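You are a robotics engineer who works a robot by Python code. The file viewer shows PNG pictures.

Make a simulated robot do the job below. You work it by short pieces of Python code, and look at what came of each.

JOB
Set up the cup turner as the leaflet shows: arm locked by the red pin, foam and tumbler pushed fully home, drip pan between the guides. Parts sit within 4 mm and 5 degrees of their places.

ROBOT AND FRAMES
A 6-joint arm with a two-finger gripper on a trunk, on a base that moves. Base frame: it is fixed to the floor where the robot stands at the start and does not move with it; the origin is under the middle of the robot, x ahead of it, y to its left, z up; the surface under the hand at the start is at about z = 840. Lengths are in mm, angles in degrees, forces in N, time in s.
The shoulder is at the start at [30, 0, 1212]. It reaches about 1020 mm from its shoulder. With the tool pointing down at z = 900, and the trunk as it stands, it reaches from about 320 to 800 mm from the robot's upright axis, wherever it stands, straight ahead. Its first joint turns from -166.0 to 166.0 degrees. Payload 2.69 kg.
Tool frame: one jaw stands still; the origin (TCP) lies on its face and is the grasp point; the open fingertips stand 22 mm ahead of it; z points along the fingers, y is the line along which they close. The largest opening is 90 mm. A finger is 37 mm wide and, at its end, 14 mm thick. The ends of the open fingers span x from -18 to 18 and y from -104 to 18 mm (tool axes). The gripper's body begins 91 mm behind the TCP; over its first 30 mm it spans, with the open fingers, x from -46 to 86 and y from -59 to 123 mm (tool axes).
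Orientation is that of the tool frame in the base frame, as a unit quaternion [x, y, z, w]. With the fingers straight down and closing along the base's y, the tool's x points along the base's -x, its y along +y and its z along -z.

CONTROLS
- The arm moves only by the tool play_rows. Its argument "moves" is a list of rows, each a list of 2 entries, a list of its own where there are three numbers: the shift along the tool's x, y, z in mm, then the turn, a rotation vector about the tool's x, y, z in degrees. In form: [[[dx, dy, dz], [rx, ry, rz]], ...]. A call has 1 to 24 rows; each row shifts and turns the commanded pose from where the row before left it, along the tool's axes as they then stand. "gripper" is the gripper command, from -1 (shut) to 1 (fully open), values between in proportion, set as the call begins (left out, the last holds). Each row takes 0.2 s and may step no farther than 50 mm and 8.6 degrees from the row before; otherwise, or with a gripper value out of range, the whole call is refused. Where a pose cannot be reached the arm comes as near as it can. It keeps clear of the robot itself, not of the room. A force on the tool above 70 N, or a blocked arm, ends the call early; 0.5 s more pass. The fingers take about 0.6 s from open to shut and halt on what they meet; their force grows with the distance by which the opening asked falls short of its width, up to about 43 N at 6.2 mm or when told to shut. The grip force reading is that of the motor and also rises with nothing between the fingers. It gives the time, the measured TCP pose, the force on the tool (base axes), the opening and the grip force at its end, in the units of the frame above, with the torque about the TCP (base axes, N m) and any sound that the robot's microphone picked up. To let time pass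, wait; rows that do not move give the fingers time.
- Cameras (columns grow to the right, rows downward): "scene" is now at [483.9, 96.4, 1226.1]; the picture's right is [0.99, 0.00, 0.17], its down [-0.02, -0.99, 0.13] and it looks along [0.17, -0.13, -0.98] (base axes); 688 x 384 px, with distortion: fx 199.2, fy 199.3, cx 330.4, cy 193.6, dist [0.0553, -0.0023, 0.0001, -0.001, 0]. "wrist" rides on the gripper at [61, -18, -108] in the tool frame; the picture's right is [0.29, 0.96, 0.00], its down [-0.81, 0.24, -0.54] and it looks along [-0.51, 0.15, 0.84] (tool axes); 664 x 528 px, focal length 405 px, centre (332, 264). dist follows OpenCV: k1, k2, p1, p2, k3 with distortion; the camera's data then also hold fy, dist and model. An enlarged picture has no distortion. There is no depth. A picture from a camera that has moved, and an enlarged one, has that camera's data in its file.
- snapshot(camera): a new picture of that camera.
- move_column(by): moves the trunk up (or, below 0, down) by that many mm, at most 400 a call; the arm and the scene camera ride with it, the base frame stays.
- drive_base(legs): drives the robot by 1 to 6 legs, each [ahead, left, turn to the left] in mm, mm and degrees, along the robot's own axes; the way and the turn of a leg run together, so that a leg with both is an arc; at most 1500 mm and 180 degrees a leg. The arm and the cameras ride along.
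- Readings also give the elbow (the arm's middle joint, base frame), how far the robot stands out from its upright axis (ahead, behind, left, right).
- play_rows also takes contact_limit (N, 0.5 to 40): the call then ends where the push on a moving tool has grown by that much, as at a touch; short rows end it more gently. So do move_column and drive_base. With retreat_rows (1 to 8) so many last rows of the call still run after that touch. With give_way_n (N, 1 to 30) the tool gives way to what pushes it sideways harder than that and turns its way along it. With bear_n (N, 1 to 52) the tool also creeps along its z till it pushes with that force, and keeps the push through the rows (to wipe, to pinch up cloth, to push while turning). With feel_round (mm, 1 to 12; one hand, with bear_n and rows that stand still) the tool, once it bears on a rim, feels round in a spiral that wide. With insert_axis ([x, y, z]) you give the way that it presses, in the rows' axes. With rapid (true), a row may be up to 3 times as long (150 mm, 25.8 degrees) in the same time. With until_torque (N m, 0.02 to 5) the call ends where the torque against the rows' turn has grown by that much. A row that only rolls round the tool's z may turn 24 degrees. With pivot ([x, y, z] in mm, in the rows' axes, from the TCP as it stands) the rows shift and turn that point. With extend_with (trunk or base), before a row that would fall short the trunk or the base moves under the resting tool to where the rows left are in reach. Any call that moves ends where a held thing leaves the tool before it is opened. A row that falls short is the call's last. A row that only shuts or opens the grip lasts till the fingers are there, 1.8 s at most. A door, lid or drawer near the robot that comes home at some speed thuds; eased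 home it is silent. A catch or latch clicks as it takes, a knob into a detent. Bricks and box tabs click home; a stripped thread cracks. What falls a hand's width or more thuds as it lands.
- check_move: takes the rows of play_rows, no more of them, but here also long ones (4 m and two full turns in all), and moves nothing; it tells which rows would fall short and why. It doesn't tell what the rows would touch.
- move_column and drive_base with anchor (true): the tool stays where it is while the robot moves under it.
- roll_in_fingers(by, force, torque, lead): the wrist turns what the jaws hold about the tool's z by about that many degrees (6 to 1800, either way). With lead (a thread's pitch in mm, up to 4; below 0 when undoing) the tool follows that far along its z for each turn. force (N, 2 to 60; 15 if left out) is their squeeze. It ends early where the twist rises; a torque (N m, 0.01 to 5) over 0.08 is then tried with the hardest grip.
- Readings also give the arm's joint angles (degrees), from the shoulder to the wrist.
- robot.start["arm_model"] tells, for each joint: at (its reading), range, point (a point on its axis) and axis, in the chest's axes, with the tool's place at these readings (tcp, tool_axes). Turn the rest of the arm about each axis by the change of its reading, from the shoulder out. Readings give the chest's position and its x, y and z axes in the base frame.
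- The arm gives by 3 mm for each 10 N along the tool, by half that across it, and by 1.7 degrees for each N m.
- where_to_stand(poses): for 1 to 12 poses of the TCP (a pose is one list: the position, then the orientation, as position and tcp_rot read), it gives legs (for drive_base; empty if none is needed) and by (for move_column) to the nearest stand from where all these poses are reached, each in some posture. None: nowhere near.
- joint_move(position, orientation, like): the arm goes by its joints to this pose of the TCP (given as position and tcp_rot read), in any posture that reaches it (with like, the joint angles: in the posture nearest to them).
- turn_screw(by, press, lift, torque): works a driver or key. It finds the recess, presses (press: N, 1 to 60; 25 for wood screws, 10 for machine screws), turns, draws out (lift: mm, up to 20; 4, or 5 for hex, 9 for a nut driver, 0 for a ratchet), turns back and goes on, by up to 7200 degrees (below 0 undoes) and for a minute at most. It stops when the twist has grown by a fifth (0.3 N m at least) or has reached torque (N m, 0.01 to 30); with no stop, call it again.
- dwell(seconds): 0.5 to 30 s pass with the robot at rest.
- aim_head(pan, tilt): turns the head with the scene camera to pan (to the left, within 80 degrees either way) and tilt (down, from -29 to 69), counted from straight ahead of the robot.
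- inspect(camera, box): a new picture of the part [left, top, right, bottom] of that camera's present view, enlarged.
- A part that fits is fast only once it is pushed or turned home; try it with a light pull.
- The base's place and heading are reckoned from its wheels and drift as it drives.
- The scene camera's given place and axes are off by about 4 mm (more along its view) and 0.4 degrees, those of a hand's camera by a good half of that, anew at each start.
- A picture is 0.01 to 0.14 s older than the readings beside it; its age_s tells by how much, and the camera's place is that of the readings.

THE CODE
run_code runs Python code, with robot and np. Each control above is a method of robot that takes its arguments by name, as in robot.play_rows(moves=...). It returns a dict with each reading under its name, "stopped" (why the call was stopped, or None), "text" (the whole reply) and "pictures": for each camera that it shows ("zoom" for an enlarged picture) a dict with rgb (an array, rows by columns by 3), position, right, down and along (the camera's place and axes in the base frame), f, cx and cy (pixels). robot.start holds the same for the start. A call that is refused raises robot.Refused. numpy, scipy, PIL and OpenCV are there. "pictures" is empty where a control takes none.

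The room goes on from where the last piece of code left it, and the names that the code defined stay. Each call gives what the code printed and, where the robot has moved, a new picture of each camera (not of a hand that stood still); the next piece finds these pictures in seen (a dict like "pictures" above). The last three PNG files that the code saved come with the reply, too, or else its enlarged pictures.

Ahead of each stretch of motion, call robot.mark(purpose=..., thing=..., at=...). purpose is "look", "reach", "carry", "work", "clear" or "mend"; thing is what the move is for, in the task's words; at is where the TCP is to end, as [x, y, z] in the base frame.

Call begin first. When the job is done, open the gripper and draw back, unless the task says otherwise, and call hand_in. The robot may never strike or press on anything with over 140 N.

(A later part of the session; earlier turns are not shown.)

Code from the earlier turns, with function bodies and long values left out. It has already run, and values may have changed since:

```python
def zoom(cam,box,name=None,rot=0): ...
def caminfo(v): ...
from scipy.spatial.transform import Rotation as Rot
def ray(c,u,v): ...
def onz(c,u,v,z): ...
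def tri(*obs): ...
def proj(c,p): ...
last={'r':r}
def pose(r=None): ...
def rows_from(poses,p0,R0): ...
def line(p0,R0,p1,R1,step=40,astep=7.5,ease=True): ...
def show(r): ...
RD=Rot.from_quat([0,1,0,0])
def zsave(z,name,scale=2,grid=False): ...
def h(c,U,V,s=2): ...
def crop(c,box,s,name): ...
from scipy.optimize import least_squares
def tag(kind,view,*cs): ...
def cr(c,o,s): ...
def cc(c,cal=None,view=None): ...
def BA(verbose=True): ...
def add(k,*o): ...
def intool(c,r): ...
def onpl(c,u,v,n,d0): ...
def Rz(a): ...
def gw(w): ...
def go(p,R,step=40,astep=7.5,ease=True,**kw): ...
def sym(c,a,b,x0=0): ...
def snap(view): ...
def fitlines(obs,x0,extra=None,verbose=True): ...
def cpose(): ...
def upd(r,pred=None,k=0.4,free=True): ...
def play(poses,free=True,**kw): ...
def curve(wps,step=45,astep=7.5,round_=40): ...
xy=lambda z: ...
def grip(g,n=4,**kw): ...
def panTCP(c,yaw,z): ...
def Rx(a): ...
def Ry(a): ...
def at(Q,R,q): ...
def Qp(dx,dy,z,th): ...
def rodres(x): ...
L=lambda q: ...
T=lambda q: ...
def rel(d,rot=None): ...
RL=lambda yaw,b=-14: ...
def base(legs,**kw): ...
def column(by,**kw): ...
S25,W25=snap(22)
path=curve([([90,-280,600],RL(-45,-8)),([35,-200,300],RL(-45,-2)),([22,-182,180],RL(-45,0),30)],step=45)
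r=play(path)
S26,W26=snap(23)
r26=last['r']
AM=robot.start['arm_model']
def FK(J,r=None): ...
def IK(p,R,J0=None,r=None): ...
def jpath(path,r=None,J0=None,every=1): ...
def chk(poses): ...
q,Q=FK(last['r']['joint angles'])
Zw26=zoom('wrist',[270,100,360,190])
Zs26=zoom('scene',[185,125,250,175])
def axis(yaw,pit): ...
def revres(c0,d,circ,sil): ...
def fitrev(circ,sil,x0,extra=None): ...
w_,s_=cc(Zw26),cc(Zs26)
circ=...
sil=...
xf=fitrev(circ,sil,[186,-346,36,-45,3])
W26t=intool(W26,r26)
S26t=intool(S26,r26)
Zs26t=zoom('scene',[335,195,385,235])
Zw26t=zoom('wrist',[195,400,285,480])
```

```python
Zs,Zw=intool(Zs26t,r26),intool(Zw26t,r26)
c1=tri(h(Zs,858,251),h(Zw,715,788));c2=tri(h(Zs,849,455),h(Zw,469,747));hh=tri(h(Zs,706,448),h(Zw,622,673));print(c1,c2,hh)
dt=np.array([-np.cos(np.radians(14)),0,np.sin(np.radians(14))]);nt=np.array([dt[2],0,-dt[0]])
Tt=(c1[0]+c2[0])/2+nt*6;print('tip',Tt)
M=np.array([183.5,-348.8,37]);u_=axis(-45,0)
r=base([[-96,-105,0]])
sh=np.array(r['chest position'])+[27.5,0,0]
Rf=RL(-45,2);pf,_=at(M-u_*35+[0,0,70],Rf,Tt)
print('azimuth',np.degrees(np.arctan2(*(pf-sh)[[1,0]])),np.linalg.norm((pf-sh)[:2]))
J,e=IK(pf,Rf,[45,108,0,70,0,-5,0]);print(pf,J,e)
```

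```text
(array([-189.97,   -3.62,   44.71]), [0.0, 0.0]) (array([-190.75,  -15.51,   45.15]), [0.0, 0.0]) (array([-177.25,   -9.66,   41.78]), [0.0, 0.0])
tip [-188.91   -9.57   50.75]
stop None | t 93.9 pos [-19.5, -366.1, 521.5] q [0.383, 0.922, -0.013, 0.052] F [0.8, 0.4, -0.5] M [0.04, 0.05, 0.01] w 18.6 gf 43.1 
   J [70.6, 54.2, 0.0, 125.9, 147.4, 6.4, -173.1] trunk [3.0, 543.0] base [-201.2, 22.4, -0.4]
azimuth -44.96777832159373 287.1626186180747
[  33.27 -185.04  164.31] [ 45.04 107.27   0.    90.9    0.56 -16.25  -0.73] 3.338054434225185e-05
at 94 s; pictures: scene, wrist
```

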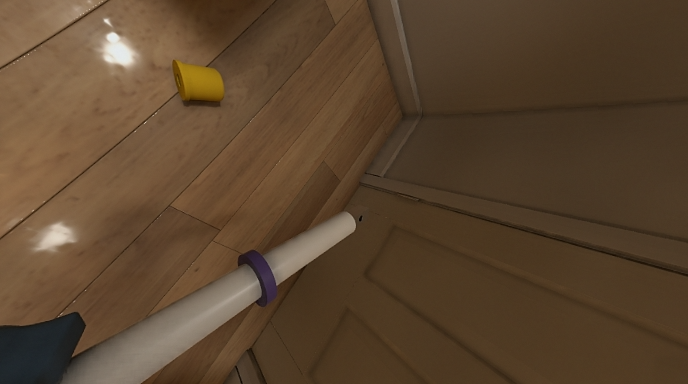

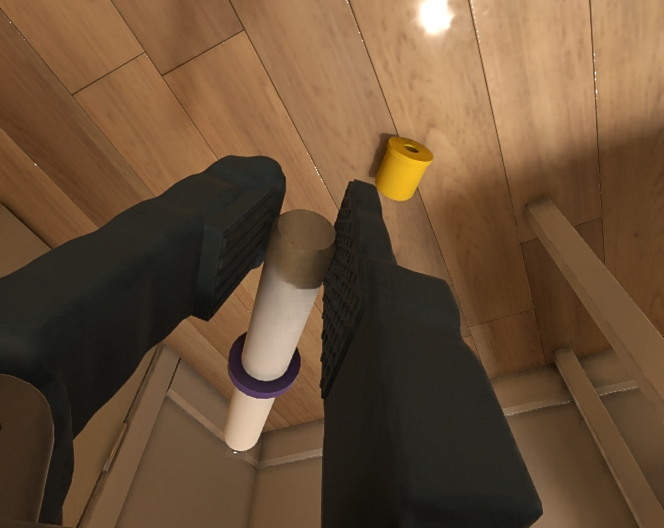

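```python
S27,W27=snap(24)
print(tri((cc(W27),412,149.5),(cc(S27),178.5,80.5)))
pf,_=at(M-u_*10+[0,0,75],Rf,Tt)
J,e=IK(pf,Rf,[45,108,0,70,0,-5,0]);print(pf,J)
def jm(p,R,J):
    r=robot.joint_move(position=[float(x) for x in p],orientation=[float(x) for x in R.as_quat()],like=[float(x) for x in J]);upd(r,(np.array(p,float),R));show(r);return r
r=jm(pf,Rf,J)
S28,W28=snap(25);r28=last['r']
print(r['chest position'],r['chest axes'])
```

```text
(array([ 182.65, -349.35,   38.73]), [0.1, 0.1])
[  50.95 -202.72  169.31] [ 45.02 105.91   0.    88.97   0.7  -12.95  -0.85]
Traceback (most recent call last):
  File "code65", line 8, in <module>
    r=jm(pf,Rf,J)
  File "code65", line 7, in jm
    r=robot.joint_move(position=[float(x) for x in p],orientation=[float(x) for x in R.as_quat()],like=[float(x) for x in J]);upd(r,(np.array(p,float),R));show(r);return r
Refused: it found no way there; nothing moved
at 94 s; pictures: scene, wrist
```

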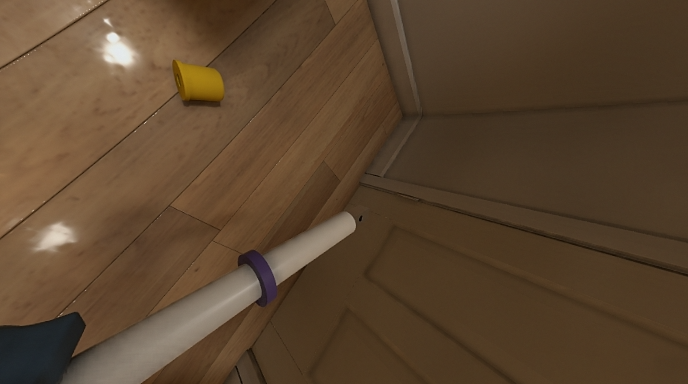

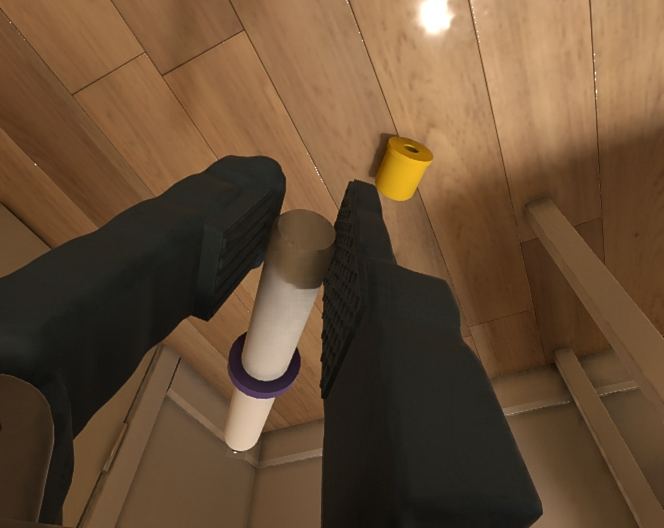

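```python
J0=np.array(last['r']['joint angles'])
def jrows(Js):
    p0,R0=cpose();q0,Q0=FK(last['r']['joint angles']);out=[]
    for J in Js:
        q,Q=FK(J);out.append((p0+R0.apply(Q0.inv().apply(q-q0)),R0*Q0.inv()*Q))
    return out
Ja=np.array([45,70,0,100,0,14,0.])
Js=[J0+(Ja-J0)*t for t in np.linspace(0,1,13)[1:]]
for k,J_ in enumerate(Js): J_[5]=min(14,6.4+2.5*(k+1))
pa=jrows(Js)
for p_,R_ in pa: print(p_,np.linalg.norm((p_-sh)[:2]).round(),(R_*RD.inv()).as_euler('ZYX',degrees=True))
chk(pa)
for du,dz in [(60,75),(30,75),(0,75),(-20,75),(30,0),(0,0),(-15,0)]:
    pf,_=at(M+u_*du+[0,0,dz],Rf,Tt);print(du,dz,pf)
    chk(pa+[(pf,Rf)])
```

```text
[  11.9  -372.15  515.69] 430.0 [-45.32  -8.78   3.06]
[  43.81 -371.45  510.37] 444.0 [-45.58 -10.53   6.24]
[  74.11 -364.07  505.32] 453.0 [-45.85 -10.97  10.07]
[  91.76 -354.15  497.64] 455.0 [-45.7   -8.91  11.85]
[ 106.07 -344.31  489.52] 455.0 [-45.39  -6.43  12.8 ]
[ 117.78 -335.31  481.09] 456.0 [-45.03  -3.81  12.96]
[ 127.42 -327.81  472.44] 456.0 [-44.7   -1.25  12.32]
[ 135.67 -322.31  463.64] 457.0 [-44.47   1.06  10.92]
[ 143.32 -319.09  454.82] 460.0 [-44.42   2.9    8.85]
[ 151.2  -318.24  446.11] 465.0 [-44.55   4.12   6.23]
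[ 160.12 -319.59  437.66] 472.0 [-44.83   4.58   3.25]
[ 170.84 -322.77  429.61] 482.0 [-45.2    4.18   0.1 ]
every row is in reach
60 75 [ 100.44 -252.22  169.31]
every row is in reach
30 75 [  79.23 -231.    169.31]
every row is in reach
0 75 [  58.02 -209.79  169.31]
every row is in reach
-20 75 [  43.88 -195.65  169.31]
every row is in reach
30 0 [  79.23 -231.     94.31]
every row is in reach
0 0 [  58.02 -209.79   94.31]
every row is in reach
-15 0 [  47.41 -199.18   94.31]
would fall short: row 13 (row 13: the arm would meet the robot's body; short by 4.0 mm and 0.0 degrees; no clear posture reaches the last pose from here; it does with the base 0.0 mm ahead and 100.0 to the left; with extend_with the robot looks for a place from which the rows are in reach)
at 94 s; pictures: scene, wrist
```

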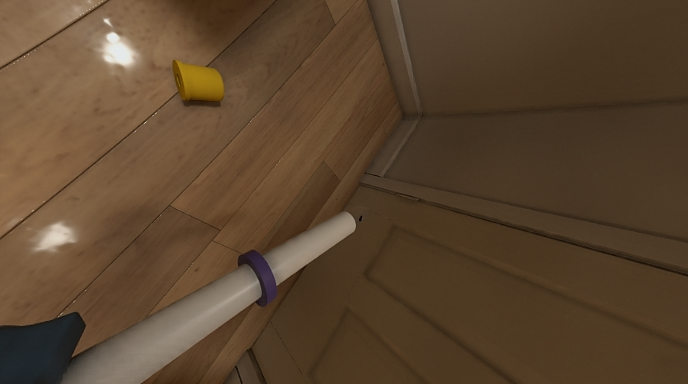

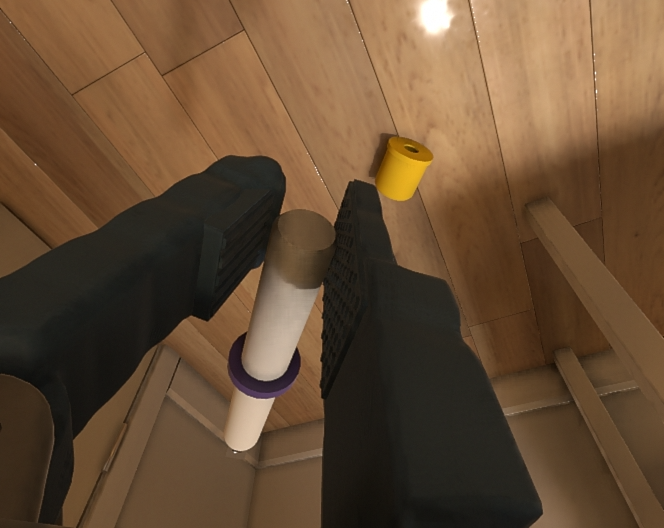

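```python
r=base([[-15,15,0]])
sh=np.array(r['chest position'])+[27.5,0,0]
J0=np.array(last['r']['joint angles'])
Js=[J0+(Ja-J0)*t for t in np.linspace(0,1,13)[1:]]
for k,J_ in enumerate(Js): J_[5]=min(14,6.4+2.5*(k+1))
pa=jrows(Js)
if chk(pa): r=play(pa)
pf,_=at(M-u_*14+[0,0,70],Rf,Tt)
path=curve([(pf,Rf)],step=35)
ok=chk(path);jp=jpath(path)
```

```text
stop None | t 94.8 pos [-33.9, -352.5, 520.9] q [0.383, 0.922, -0.013, 0.051] F [0.4, -0.7, -0.7] M [0.09, 0.05, 0.0] w 18.6 gf 43.2 
   J [70.6, 54.2, 0.0, 125.9, 147.2, 6.3, -172.9] trunk [3.0, 543.0] base [-216.9, 36.9, -0.4]
every row is in reach
stop None | t 97.6 pos [155.2, -308.2, 426.3] q [0.386, 0.922, 0.013, -0.031] F [1.0, -0.7, -0.4] M [0.06, 0.04, 0.01] w 18.6 gf 42.9 
   J [45.1, 70.2, 0.0, 100.1, 0.0, 13.4, 0.1] trunk [3.0, 543.0] base [-216.8, 36.8, -0.4]
   >> joints allow a turn about the tool's z of: [170.0, -170.0]
every row is in reach
0 [ 149. -302.  412.] [ 45.  72.   0. 100.  -0.  12.   0.] 0.0
1 [ 138. -290.  383.] [ 45.  76.   0. 100.  -0.   8.   0.] 0.0
2 [ 126. -278.  354.] [45. 79.  0. 99. -1.  5.  1.] 0.0
3 [ 114. -266.  325.] [45. 83.  0. 98. -2.  2.  2.] 0.0
4 [ 102. -254.  296.] [45. 87.  0. 97.  3. -1. -3.] 0.0
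5 [  90. -242.  266.] [45. 91.  0. 95.  1. -4. -1.] 0.0
6 [  78. -230.  237.] [45. 96.  0. 93.  1. -6. -1.] 0.0
7 [  66. -218.  208.] [ 45. 100.   0.  90.   1.  -8.  -1.] 0.0
8 [  54. -206.  179.] [ 45. 104.   0.  87.   1.  -9.  -1.] 0.0
9 [  48. -200.  164.] [ 45. 106.   0.  85.   1. -10.  -1.] 0.0
at 98 s; pictures: scene, wrist
```

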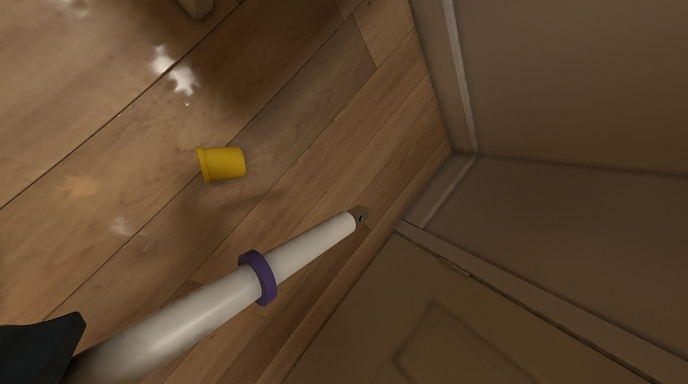

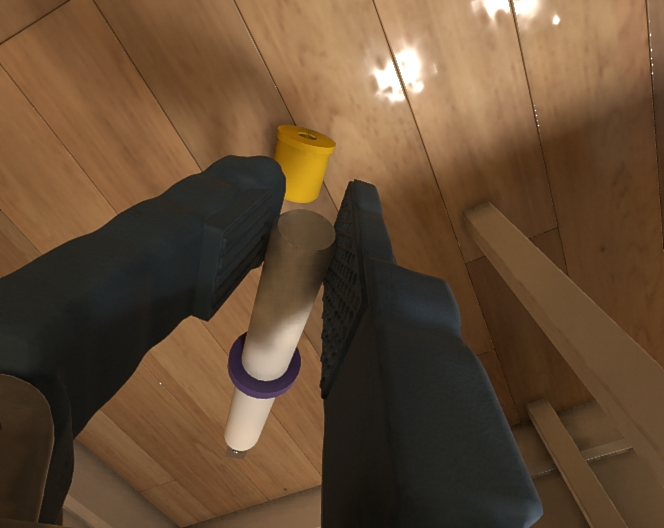

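```python
pf2,_=at(M-u_*17+[0,0,12],Rf,Tt)
path=curve([(pf,Rf),(pf2,Rf,20)],step=35,round_=15)
if chk(path): r=play(path)
S28,W28=snap(25);r28=last['r']
Zs28=zoom('scene',[320,160,440,260]);tag('s',25,Zs28);zsave(Zs28,'a.png')
Zw28=zoom('wrist',[170,385,310,510]);tag('w',25,Zw28);zsave(Zw28,'b.png')
```

```text
every row is in reach
stop None | t 101.4 pos [47.3, -198.4, 107.9] q [0.381, 0.924, 0.007, -0.017] F [0.4, 0.0, -0.4] M [0.07, 0.08, 0.02] w 18.6 gf 42.7 
   J [45.2, 114.5, 0.0, 74.0, -0.3, -6.6, -0.1] trunk [3.0, 543.0] base [-216.8, 36.8, -0.4]
   >> joints allow a turn about the tool's z of: [170.0, -60.0]
3.84 times; it has an f, cx and cy of its own (382, 688, 3)
4.22 times; it has an f, cx and cy of its own (528, 664, 3)
at 101 s; pictures: scene, wrist, a.png, b.png
```

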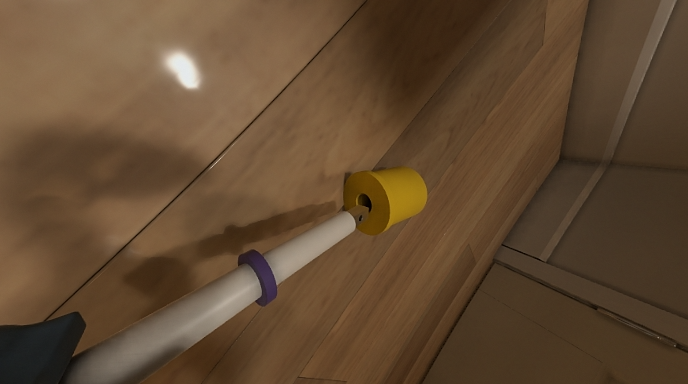

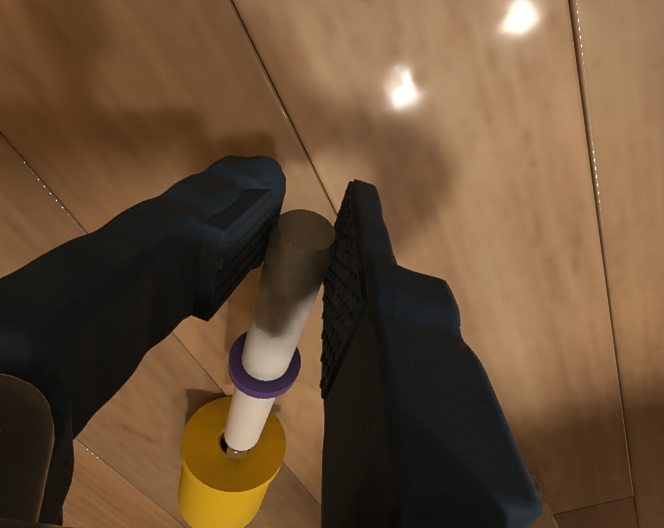

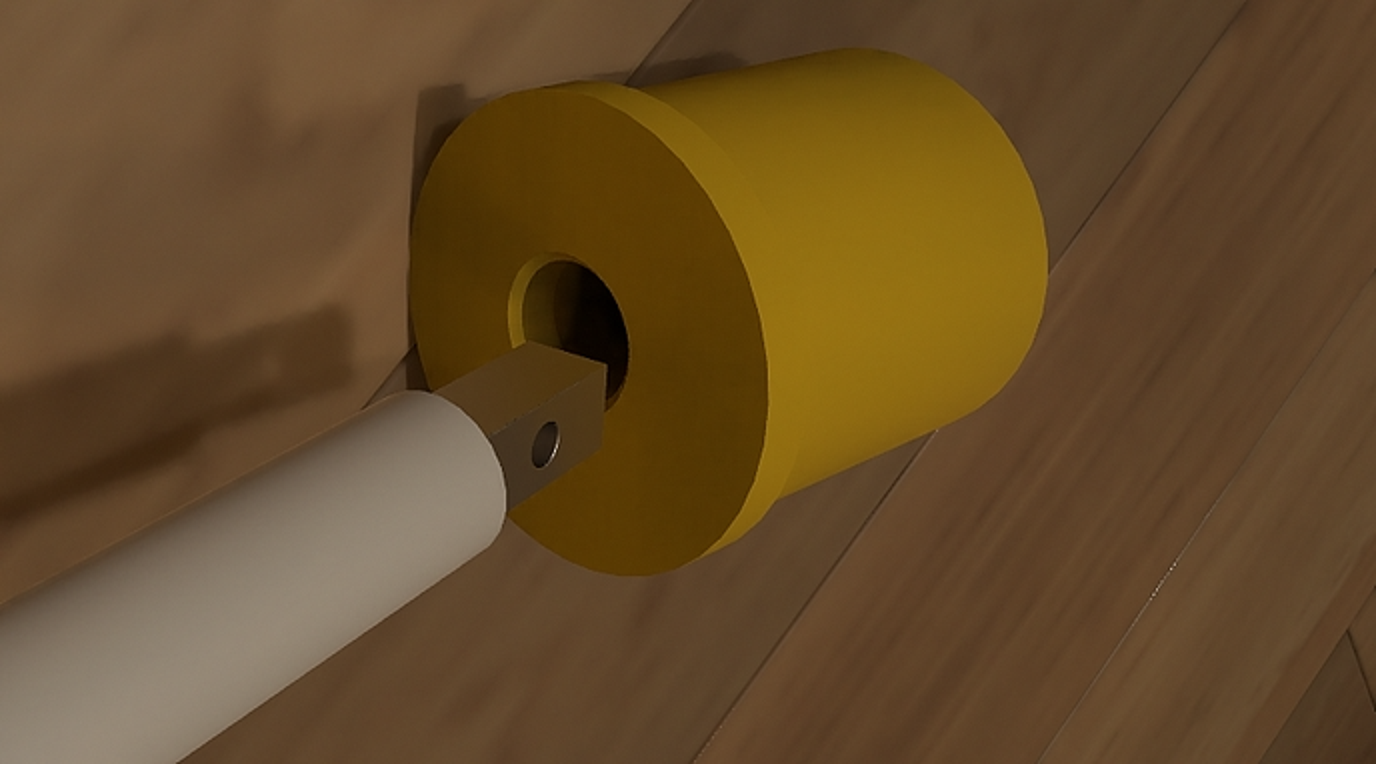

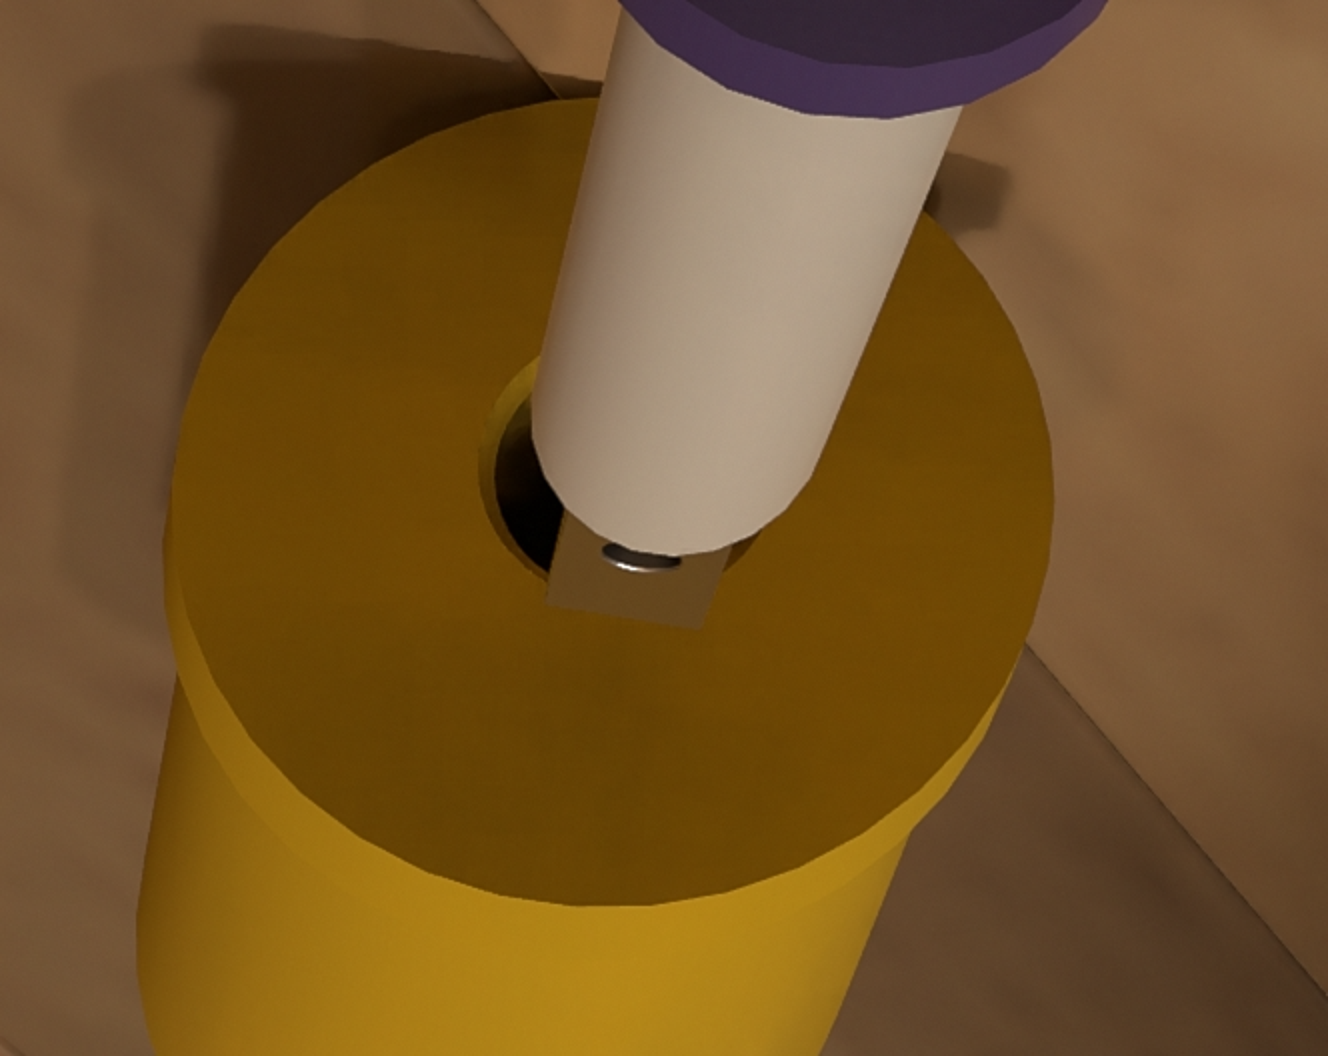

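```python
p,R=pose();w_,s_=cc(Zw28),cc(Zs28)
circ=[(h(w_,*q),0,36) for q in [(172,490),(290,228),(560,99),(985,282),(1054,485),(900,810),(620,906),(320,802)]]+[(h(s_,*q),0,36) for q in [(411,265),(450,137),(560,90),(700,185),(769,390),(740,510),(635,576),(540,540)]]
sil=[(h(w_,*q),32.5) for q in [(174,700),(140,880),(905,845),(832,1030)]]+[(h(s_,*q),32.5) for q in [(660,84),(820,52),(790,494),(960,419)]]
xf=fitrev(circ,sil,xf)
c1=tri(h(s_,607,365),h(w_,702,630));c2=tri(h(s_,603,449),h(w_,545,603));print(c1,c2)
tip=(c1[0]+c2[0])/2+R.apply(nt*6);Tt=R.inv().apply(tip-p);print('tip',tip,Tt)
fa=axis(xf[3],xf[4]);fv=Rz(xf[3]).apply([0,1,0]);fw=np.cross(fa,fv)
print('offset',(tip-xf[:3])@np.array([fa,fv,fw]).T)
pc,Rc0=cpose();off=pc+Rc0.apply(Tt)-tip
def tp(d,up,db=0): return at(xf[:3]+fa*d+fw*up+off,Rc0*Ry(db),Tt)
path=[tp(-12,7),tp(-7,3),tp(-3,1.2),tp(2,.5),tp(7,0),tp(12,-.7),tp(16,-1.4),tp(20,-2),tp(23,-2.4)]
chk(path)
```

```text
fit [ 183.01 -347.42   34.03  -44.86    1.79] res [ 0.29 -0.23 -0.76 -0.38 -0.17 -0.2   0.11  0.58  0.22  0.57  0.73  0.02
 -0.49 -0.25  0.16  0.5   0.07  0.28  0.31  0.19 -0.09  0.    0.34 -0.04]
(array([ 178.11, -332.1 ,   57.06]), [0.3, 0.3]) (array([ 170.  , -340.87,   56.83]), [0.5, 0.5])
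tip [ 172.87 -335.31   51.18] [-187.54   -8.61   49.86]
offset [-16.26   1.43  16.65]
every row is in reach
at 101 s; pictures: scene, wrist
```

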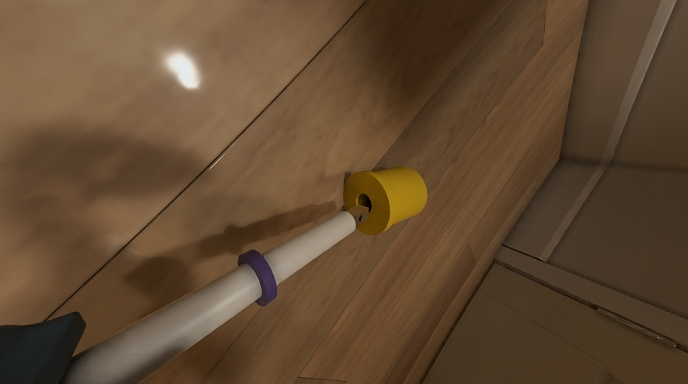

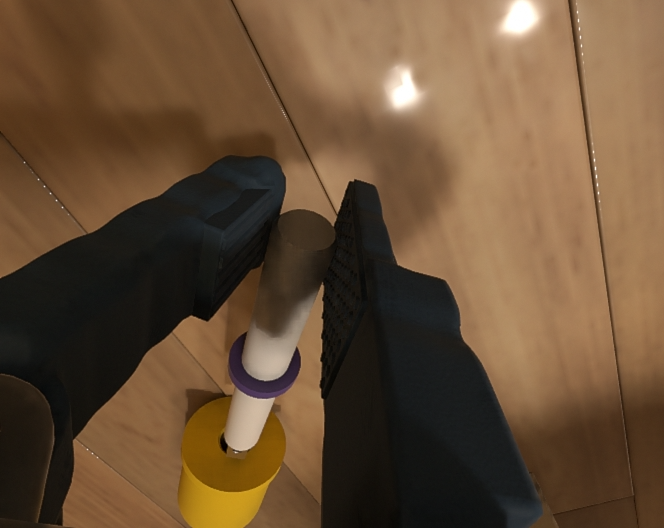

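```python
r=play([tp(-13,9,.2),tp(-8,3.5,.4),tp(-3,1.2,.5)])
r29=last['r']
Zs29=zoom('scene',[320,160,440,260]);tag('s',26,Zs29);zsave(Zs29,'a.png')
Zw29=zoom('wrist',[170,385,310,510]);tag('w',26,Zw29);zsave(Zw29,'b.png')
```

```text
stop None | t 102.3 pos [56.1, -209.5, 95.8] q [0.382, 0.924, 0.007, -0.02] F [-0.8, -0.2, -0.9] M [0.06, 0.06, 0.0] w 18.6 gf 42.9 
   J [45.2, 116.8, 0.0, 68.2, -0.5, -2.8, 0.1] trunk [3.0, 543.0] base [-216.8, 36.8, -0.4]
   >> joints allow a turn about the tool's z of: [190.0, -70.0]
3.84 times; it has an f, cx and cy of its own (382, 688, 3)
4.22 times; it has an f, cx and cy of its own (528, 664, 3)
at 102 s; pictures: scene, wrist, a.png, b.png
```

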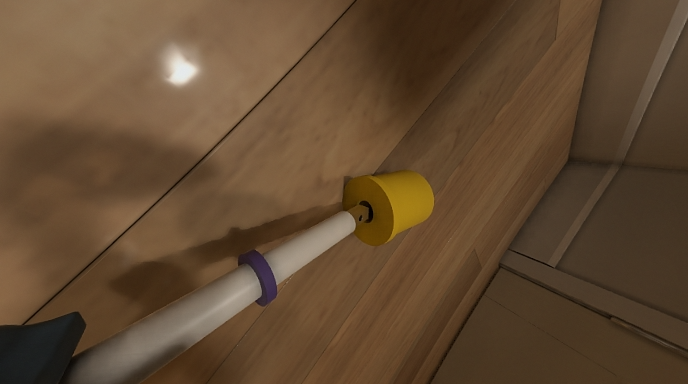

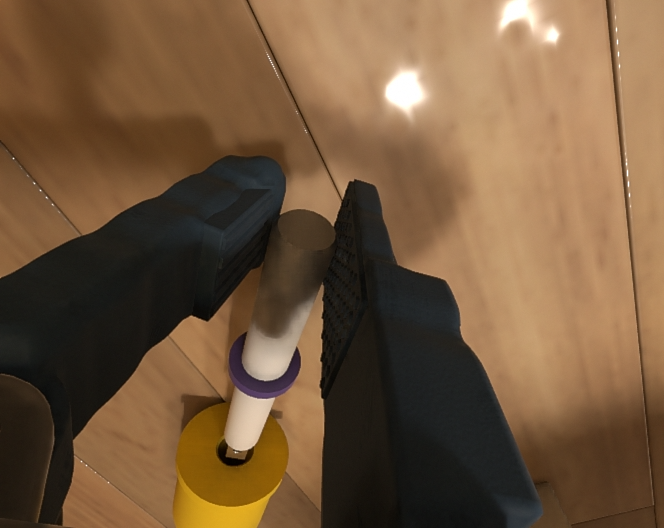

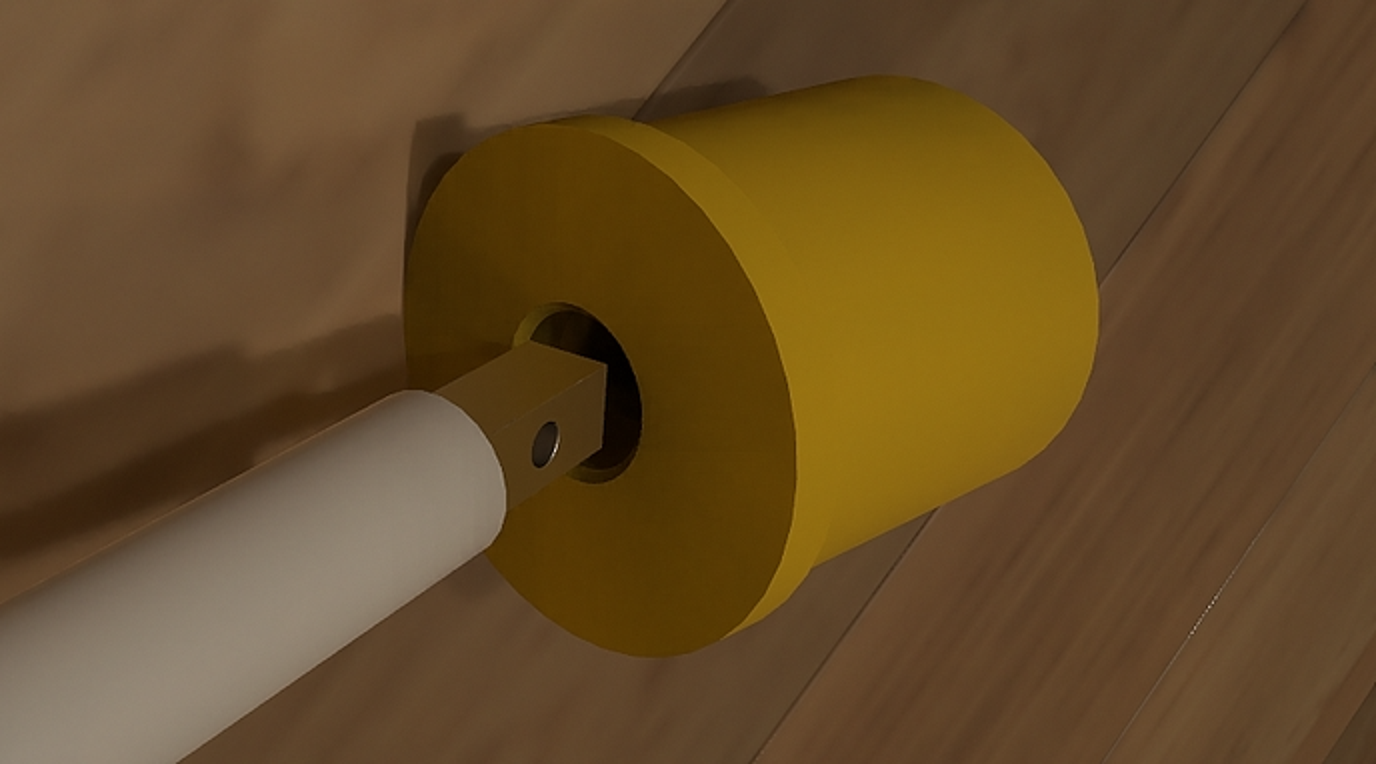

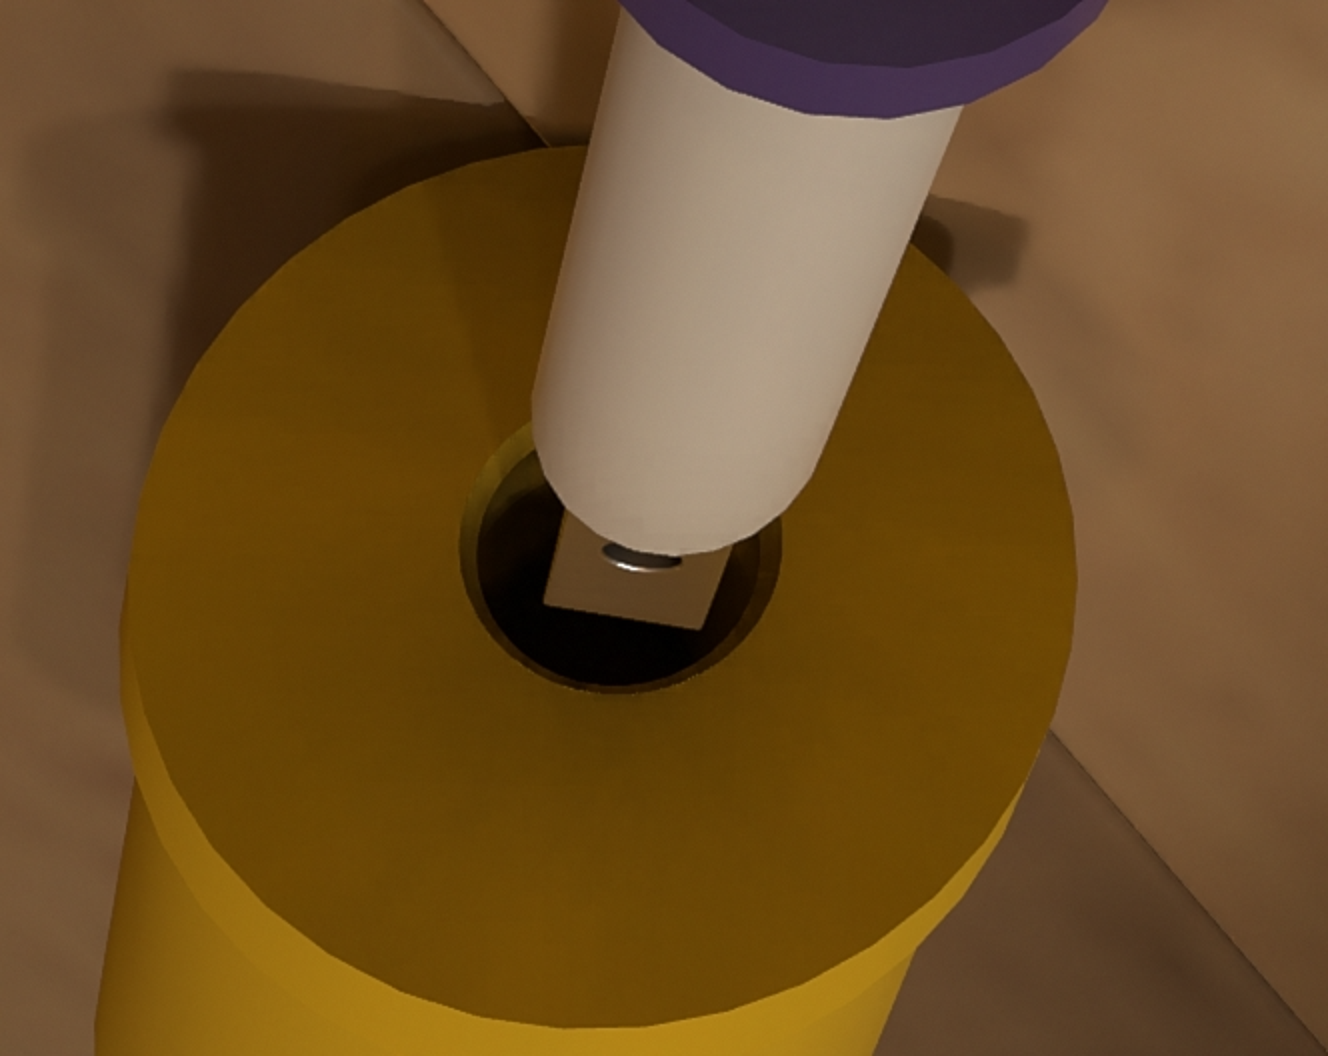

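```python
p,R=pose();w_,s_=cc(Zw29),cc(Zs29)
circ=[(h(w_,*q),0,36) for q in [(131,560),(275,272),(570,146),(1000,337),(1077,580),(920,915),(600,1028),(300,917)]]+[(h(s_,*q),0,36) for q in [(405,320),(460,160),(560,125),(700,207),(797,460),(760,600),(655,657),(540,607)]]
sil=[(h(w_,*q),32.5) for q in [(133,800),(98,990),(912,965),(882,1040)]]+[(h(s_,*q),32.5) for q in [(680,117),(850,79),(825,562),(1010,473)]]
xf=fitrev(circ,sil,xf)
tip=p+R.apply(Tt)
fa=axis(xf[3],xf[4]);fv=Rz(xf[3]).apply([0,1,0]);fw=np.cross(fa,fv)
o_=(tip-xf[:3])@np.array([fa,fv,fw]).T;print('offset',o_)
pc,Rc0=cpose();off=pc+Rc0.apply(Tt)-tip+fv*o_[1]*(abs(o_[1])<.7)
path=[tp(1,.7),tp(6,.2),tp(11,-.5),tp(15,-1.1),tp(19,-1.7),tp(23,-2.2),tp(26,-2.4)]
if chk(path) and abs(o_[1])<2: r=play(path)
Zs30=zoom('scene',[320,160,440,260]);tag('s',27,Zs30);zsave(Zs30,'a.png')
```

```text
fit [ 183.38 -347.58   34.8   -44.69    1.65] res [ 0.28  0.24  0.22  0.39  0.36 -0.5  -0.45  0.49 -0.5   0.27  0.66  0.36
  0.18  0.38  0.3   0.24  0.18  0.47  0.24  0.21 -0.19  0.02 -0.02 -0.41]
offset [-2.46 -0.84  3.2 ]
every row is in reach
stop None | t 104.2 pos [77.1, -228.0, 90.6] q [0.382, 0.924, 0.007, -0.02] F [0.7, -0.5, -1.2] M [0.03, 0.03, 0.0] w 18.6 gf 43.1 
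   J [45.0, 117.9, 0.0, 62.2, 0.4, 2.1, -0.7] trunk [3.0, 543.0] base [-216.8, 36.8, -0.4]
   >> joints allow a turn about the tool's z of: [0.0, 0.0]
3.84 times; it has an f, cx and cy of its own (382, 688, 3)
at 104 s; pictures: scene, wrist, a.png
```

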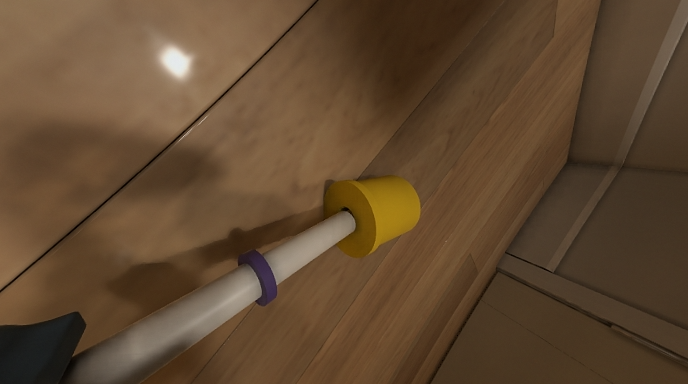

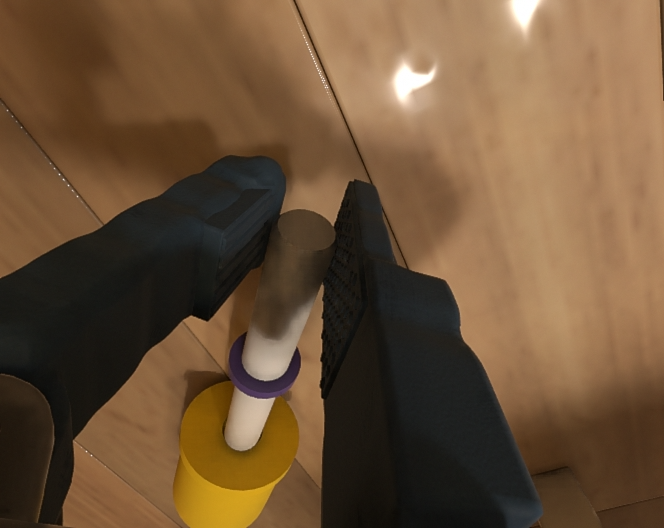

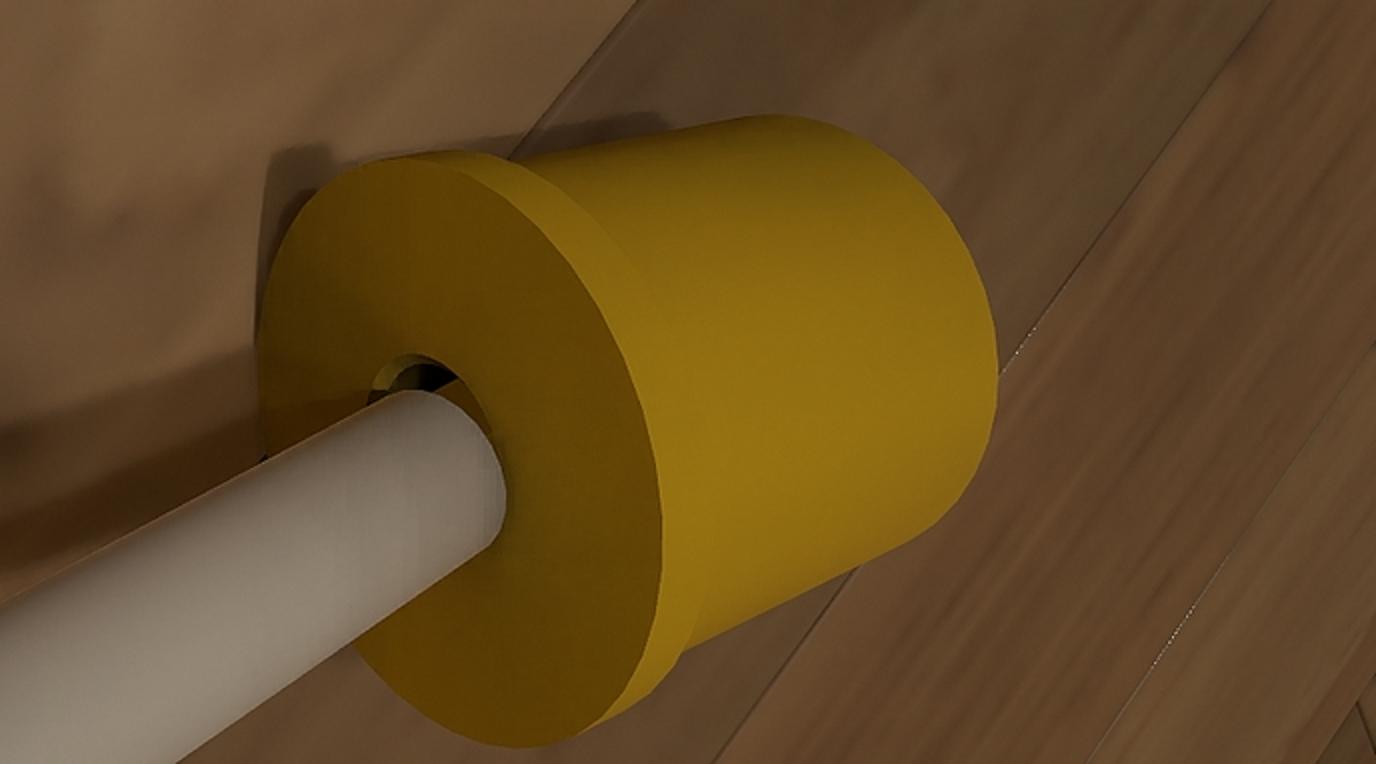

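```python
pc,Rc0=cpose();Wc=pc+Rc0.apply([0,0,-238])
def wr(db,up,back=0): return at(Wc+[0,0,up]-u_*back,Rc0*Ry(db),[0,0,-238])
path=[wr(-b,0.25*b+0.3) for b in (0.7,1.8,3.2,5,7,9,11.5,14,17,19,20)]
if chk(path): r=play(path+[path[-1]]*2)
Zs30=zoom('scene',[300,150,440,270]);tag('s',27,Zs30);zsave(Zs30,'a.png')
```

```text
every row is in reach
stop None | t 106.8 pos [135.5, -283.9, 106.3] q [0.377, 0.914, -0.057, 0.141] F [0.9, -0.2, -0.6] M [0.06, 0.06, -0.01] w 18.6 gf 42.9 
   J [44.9, 117.1, 0.0, 63.2, -0.4, -17.9, 0.2] trunk [3.0, 543.0] base [-216.8, 36.8, -0.4]
   >> mean force: [0.17, 0.37, -0.34]
   >> joints allow a turn about the tool's z of: [170.0, -170.0]
3.21 times; it has an f, cx and cy of its own (382, 688, 3)
at 107 s; pictures: scene, wrist, a.png
```

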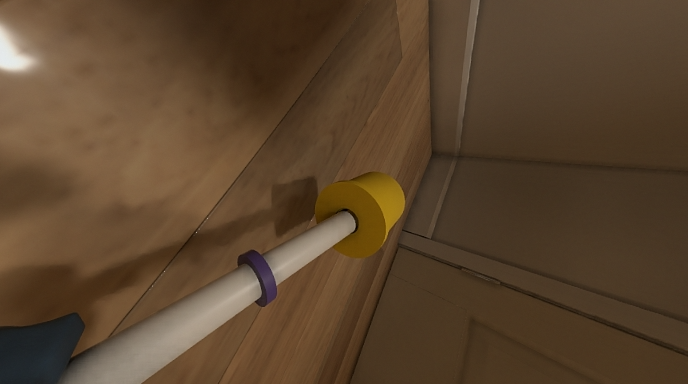

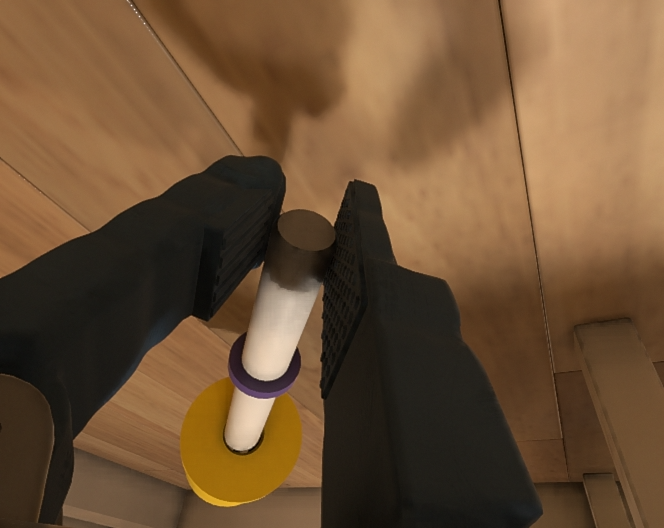

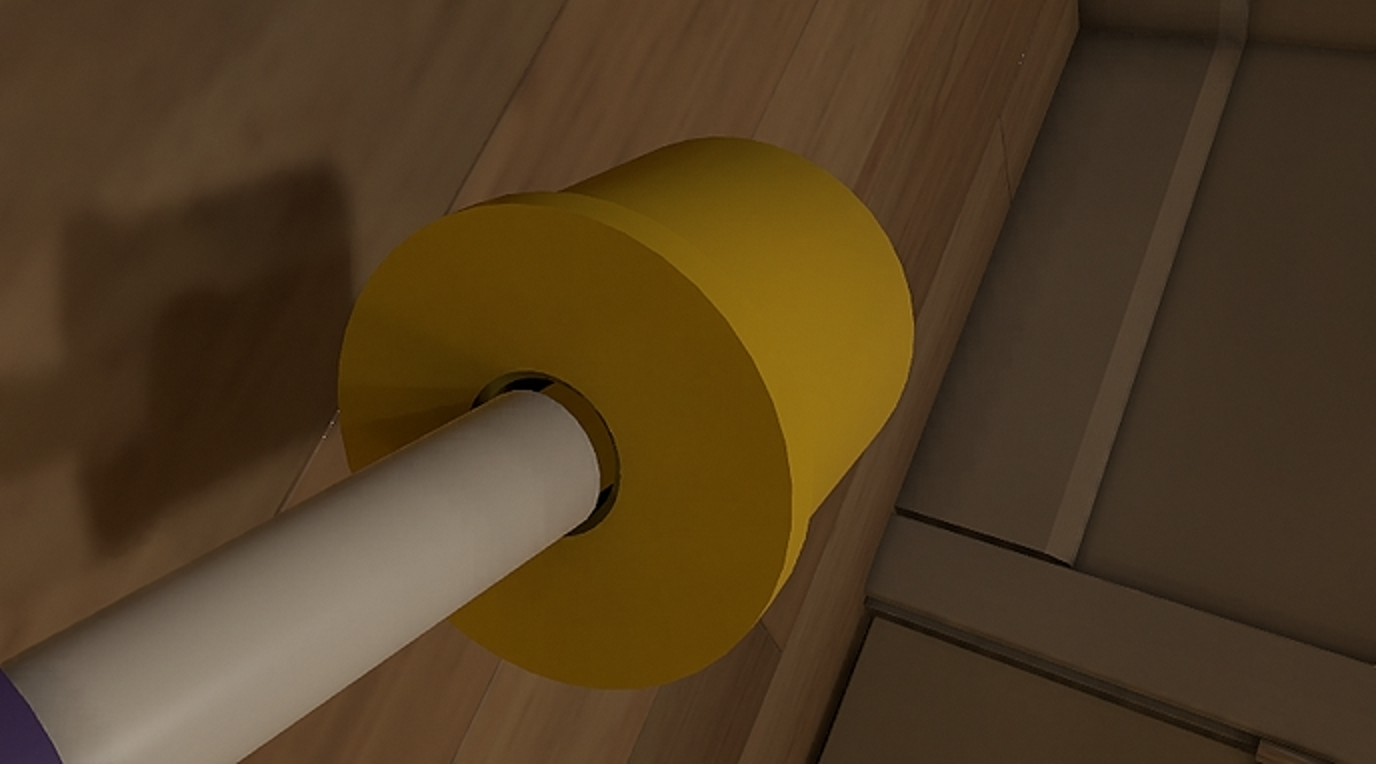

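```python
robot.mark(purpose='mend',thing='foam',at=[748,200,885])
pc,Rc0=cpose();sh=np.array(last['r']['chest position'])+[27.5,0,0]
ua=Rc0.apply([0,1,0]);ua=np.array([ua[1],-ua[0],0]);ua/=np.linalg.norm(ua)
up=np.cross(ua,Rc0.apply([0,1,0]))
ip=lambda du,dz,db:(pc+ua*du+up*dz,Rc0*Ry(db))
path=curve([ip(50,90,-18)+(20,),ip(90,400,-20),ip(110,800,-18)],step=40,astep=3)
ok=chk(path);jp=jpath(path,every=2)
print(max(abs(j[4]) for j in jp))
```

```text
every row is in reach
0 [ 138. -287.  114.] [ 45. 116.   0.  64.   0. -20.  -0.] 0.0
2 [ 150. -299.  143.] [ 45. 113.   0.  71.   0. -29.  -0.] 0.0
4 [ 162. -311.  173.] [ 45. 110.   0.  76.   0. -37.  -0.] 0.0
6 [ 172. -321.  217.] [ 45. 105.   0.  83.   0. -44.  -0.] 0.0
8 [ 180. -328.  293.] [ 45.  94.   0.  96.   0. -46.  -0.] 0.0
10 [ 187. -335.  372.] [ 45.  83.   0. 107.   0. -47.  -0.] 0.0
12 [ 194. -343.  450.] [ 45.  72.   0. 115.   0. -44.  -0.] 0.0
14 [ 200. -348.  529.] [ 45.  61.   0. 122.   0. -40.  -0.] 0.0
16 [ 203. -351.  609.] [ 45.  49.   0. 126.   0. -32.  -0.] 0.0
18 [ 206. -354.  688.] [ 45.  37.   0. 128.   0. -22.  -0.] 0.0
20 [ 208. -357.  767.] [ 45.  26.   0. 128.   0. -10.  -0.] 0.0
22 [ 211. -360.  847.] [ 45.  17.   0. 125.  -2.   3.   2.] 0.0
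24 [ 213. -362.  906.] [ 45.  11.   0. 121.  -0.  13.   0.] 0.0
1.8237033698749283
at 107 s; pictures: scene, wrist
```

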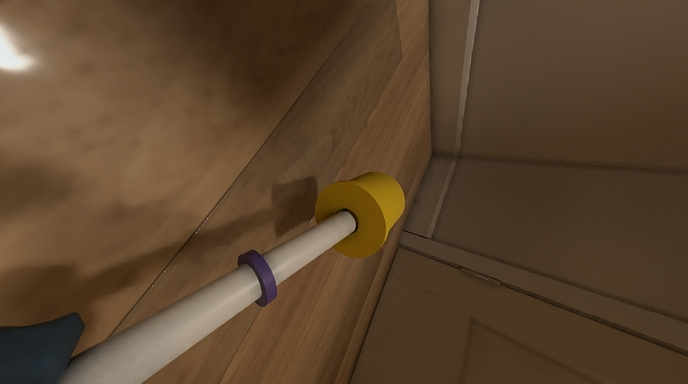

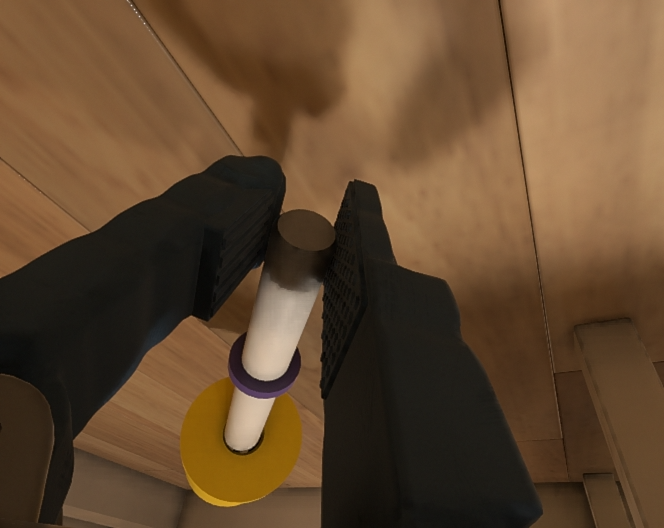

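```python
path=path[:22]+[path[22],path[24]] if np.linalg.norm(path[24][0]-path[22][0])<50 else curve([ip(50,90,-18)+(20,),ip(90,400,-20),ip(110,800,-18)],step=43,astep=3)
print(len(path))
r=play(path)
if not r['stopped'] and abs(r['joint angles'][4])<30:
    r=column(300)
    S31,W31=snap(28);zsave(W31,'a.png',1)
    r=base([[298,83,0]])
```

```text
24
stop None | t 112.7 pos [212.0, -362.8, 905.4] q [0.365, 0.879, -0.117, 0.282] F [0.1, 0.1, -1.6] M [0.07, 0.08, 0.02] w 18.6 gf 43.2 
   J [44.8, 10.9, 0.0, 120.9, -0.2, 12.5, 0.3] trunk [3.0, 543.0] base [-216.8, 36.8, -0.4]
   >> joints allow a turn about the tool's z of: [170.0, -170.0]
stop None | t 116.9 pos [213.5, -363.3, 1203.2] q [0.365, 0.879, -0.117, 0.282] F [0.2, -0.1, -1.4] M [0.08, 0.06, 0.0] w 18.6 gf 42.6 
   J [44.9, 11.0, 0.0, 121.0, -0.1, 12.3, 0.1] trunk [-297.0, 243.0] base [-216.8, 36.8, -0.4]
stop None | t 119.3 pos [506.3, -285.9, 1204.6] q [0.369, 0.878, -0.119, 0.281] F [0.7, 0.0, -1.1] M [0.11, 0.05, -0.01] w 18.6 gf 43.2 
   J [44.9, 11.0, 0.0, 120.9, -0.2, 12.5, 0.2] trunk [-297.0, 243.0] base [80.2, 113.5, -0.6]
at 119 s; pictures: scene, wrist, a.png
```

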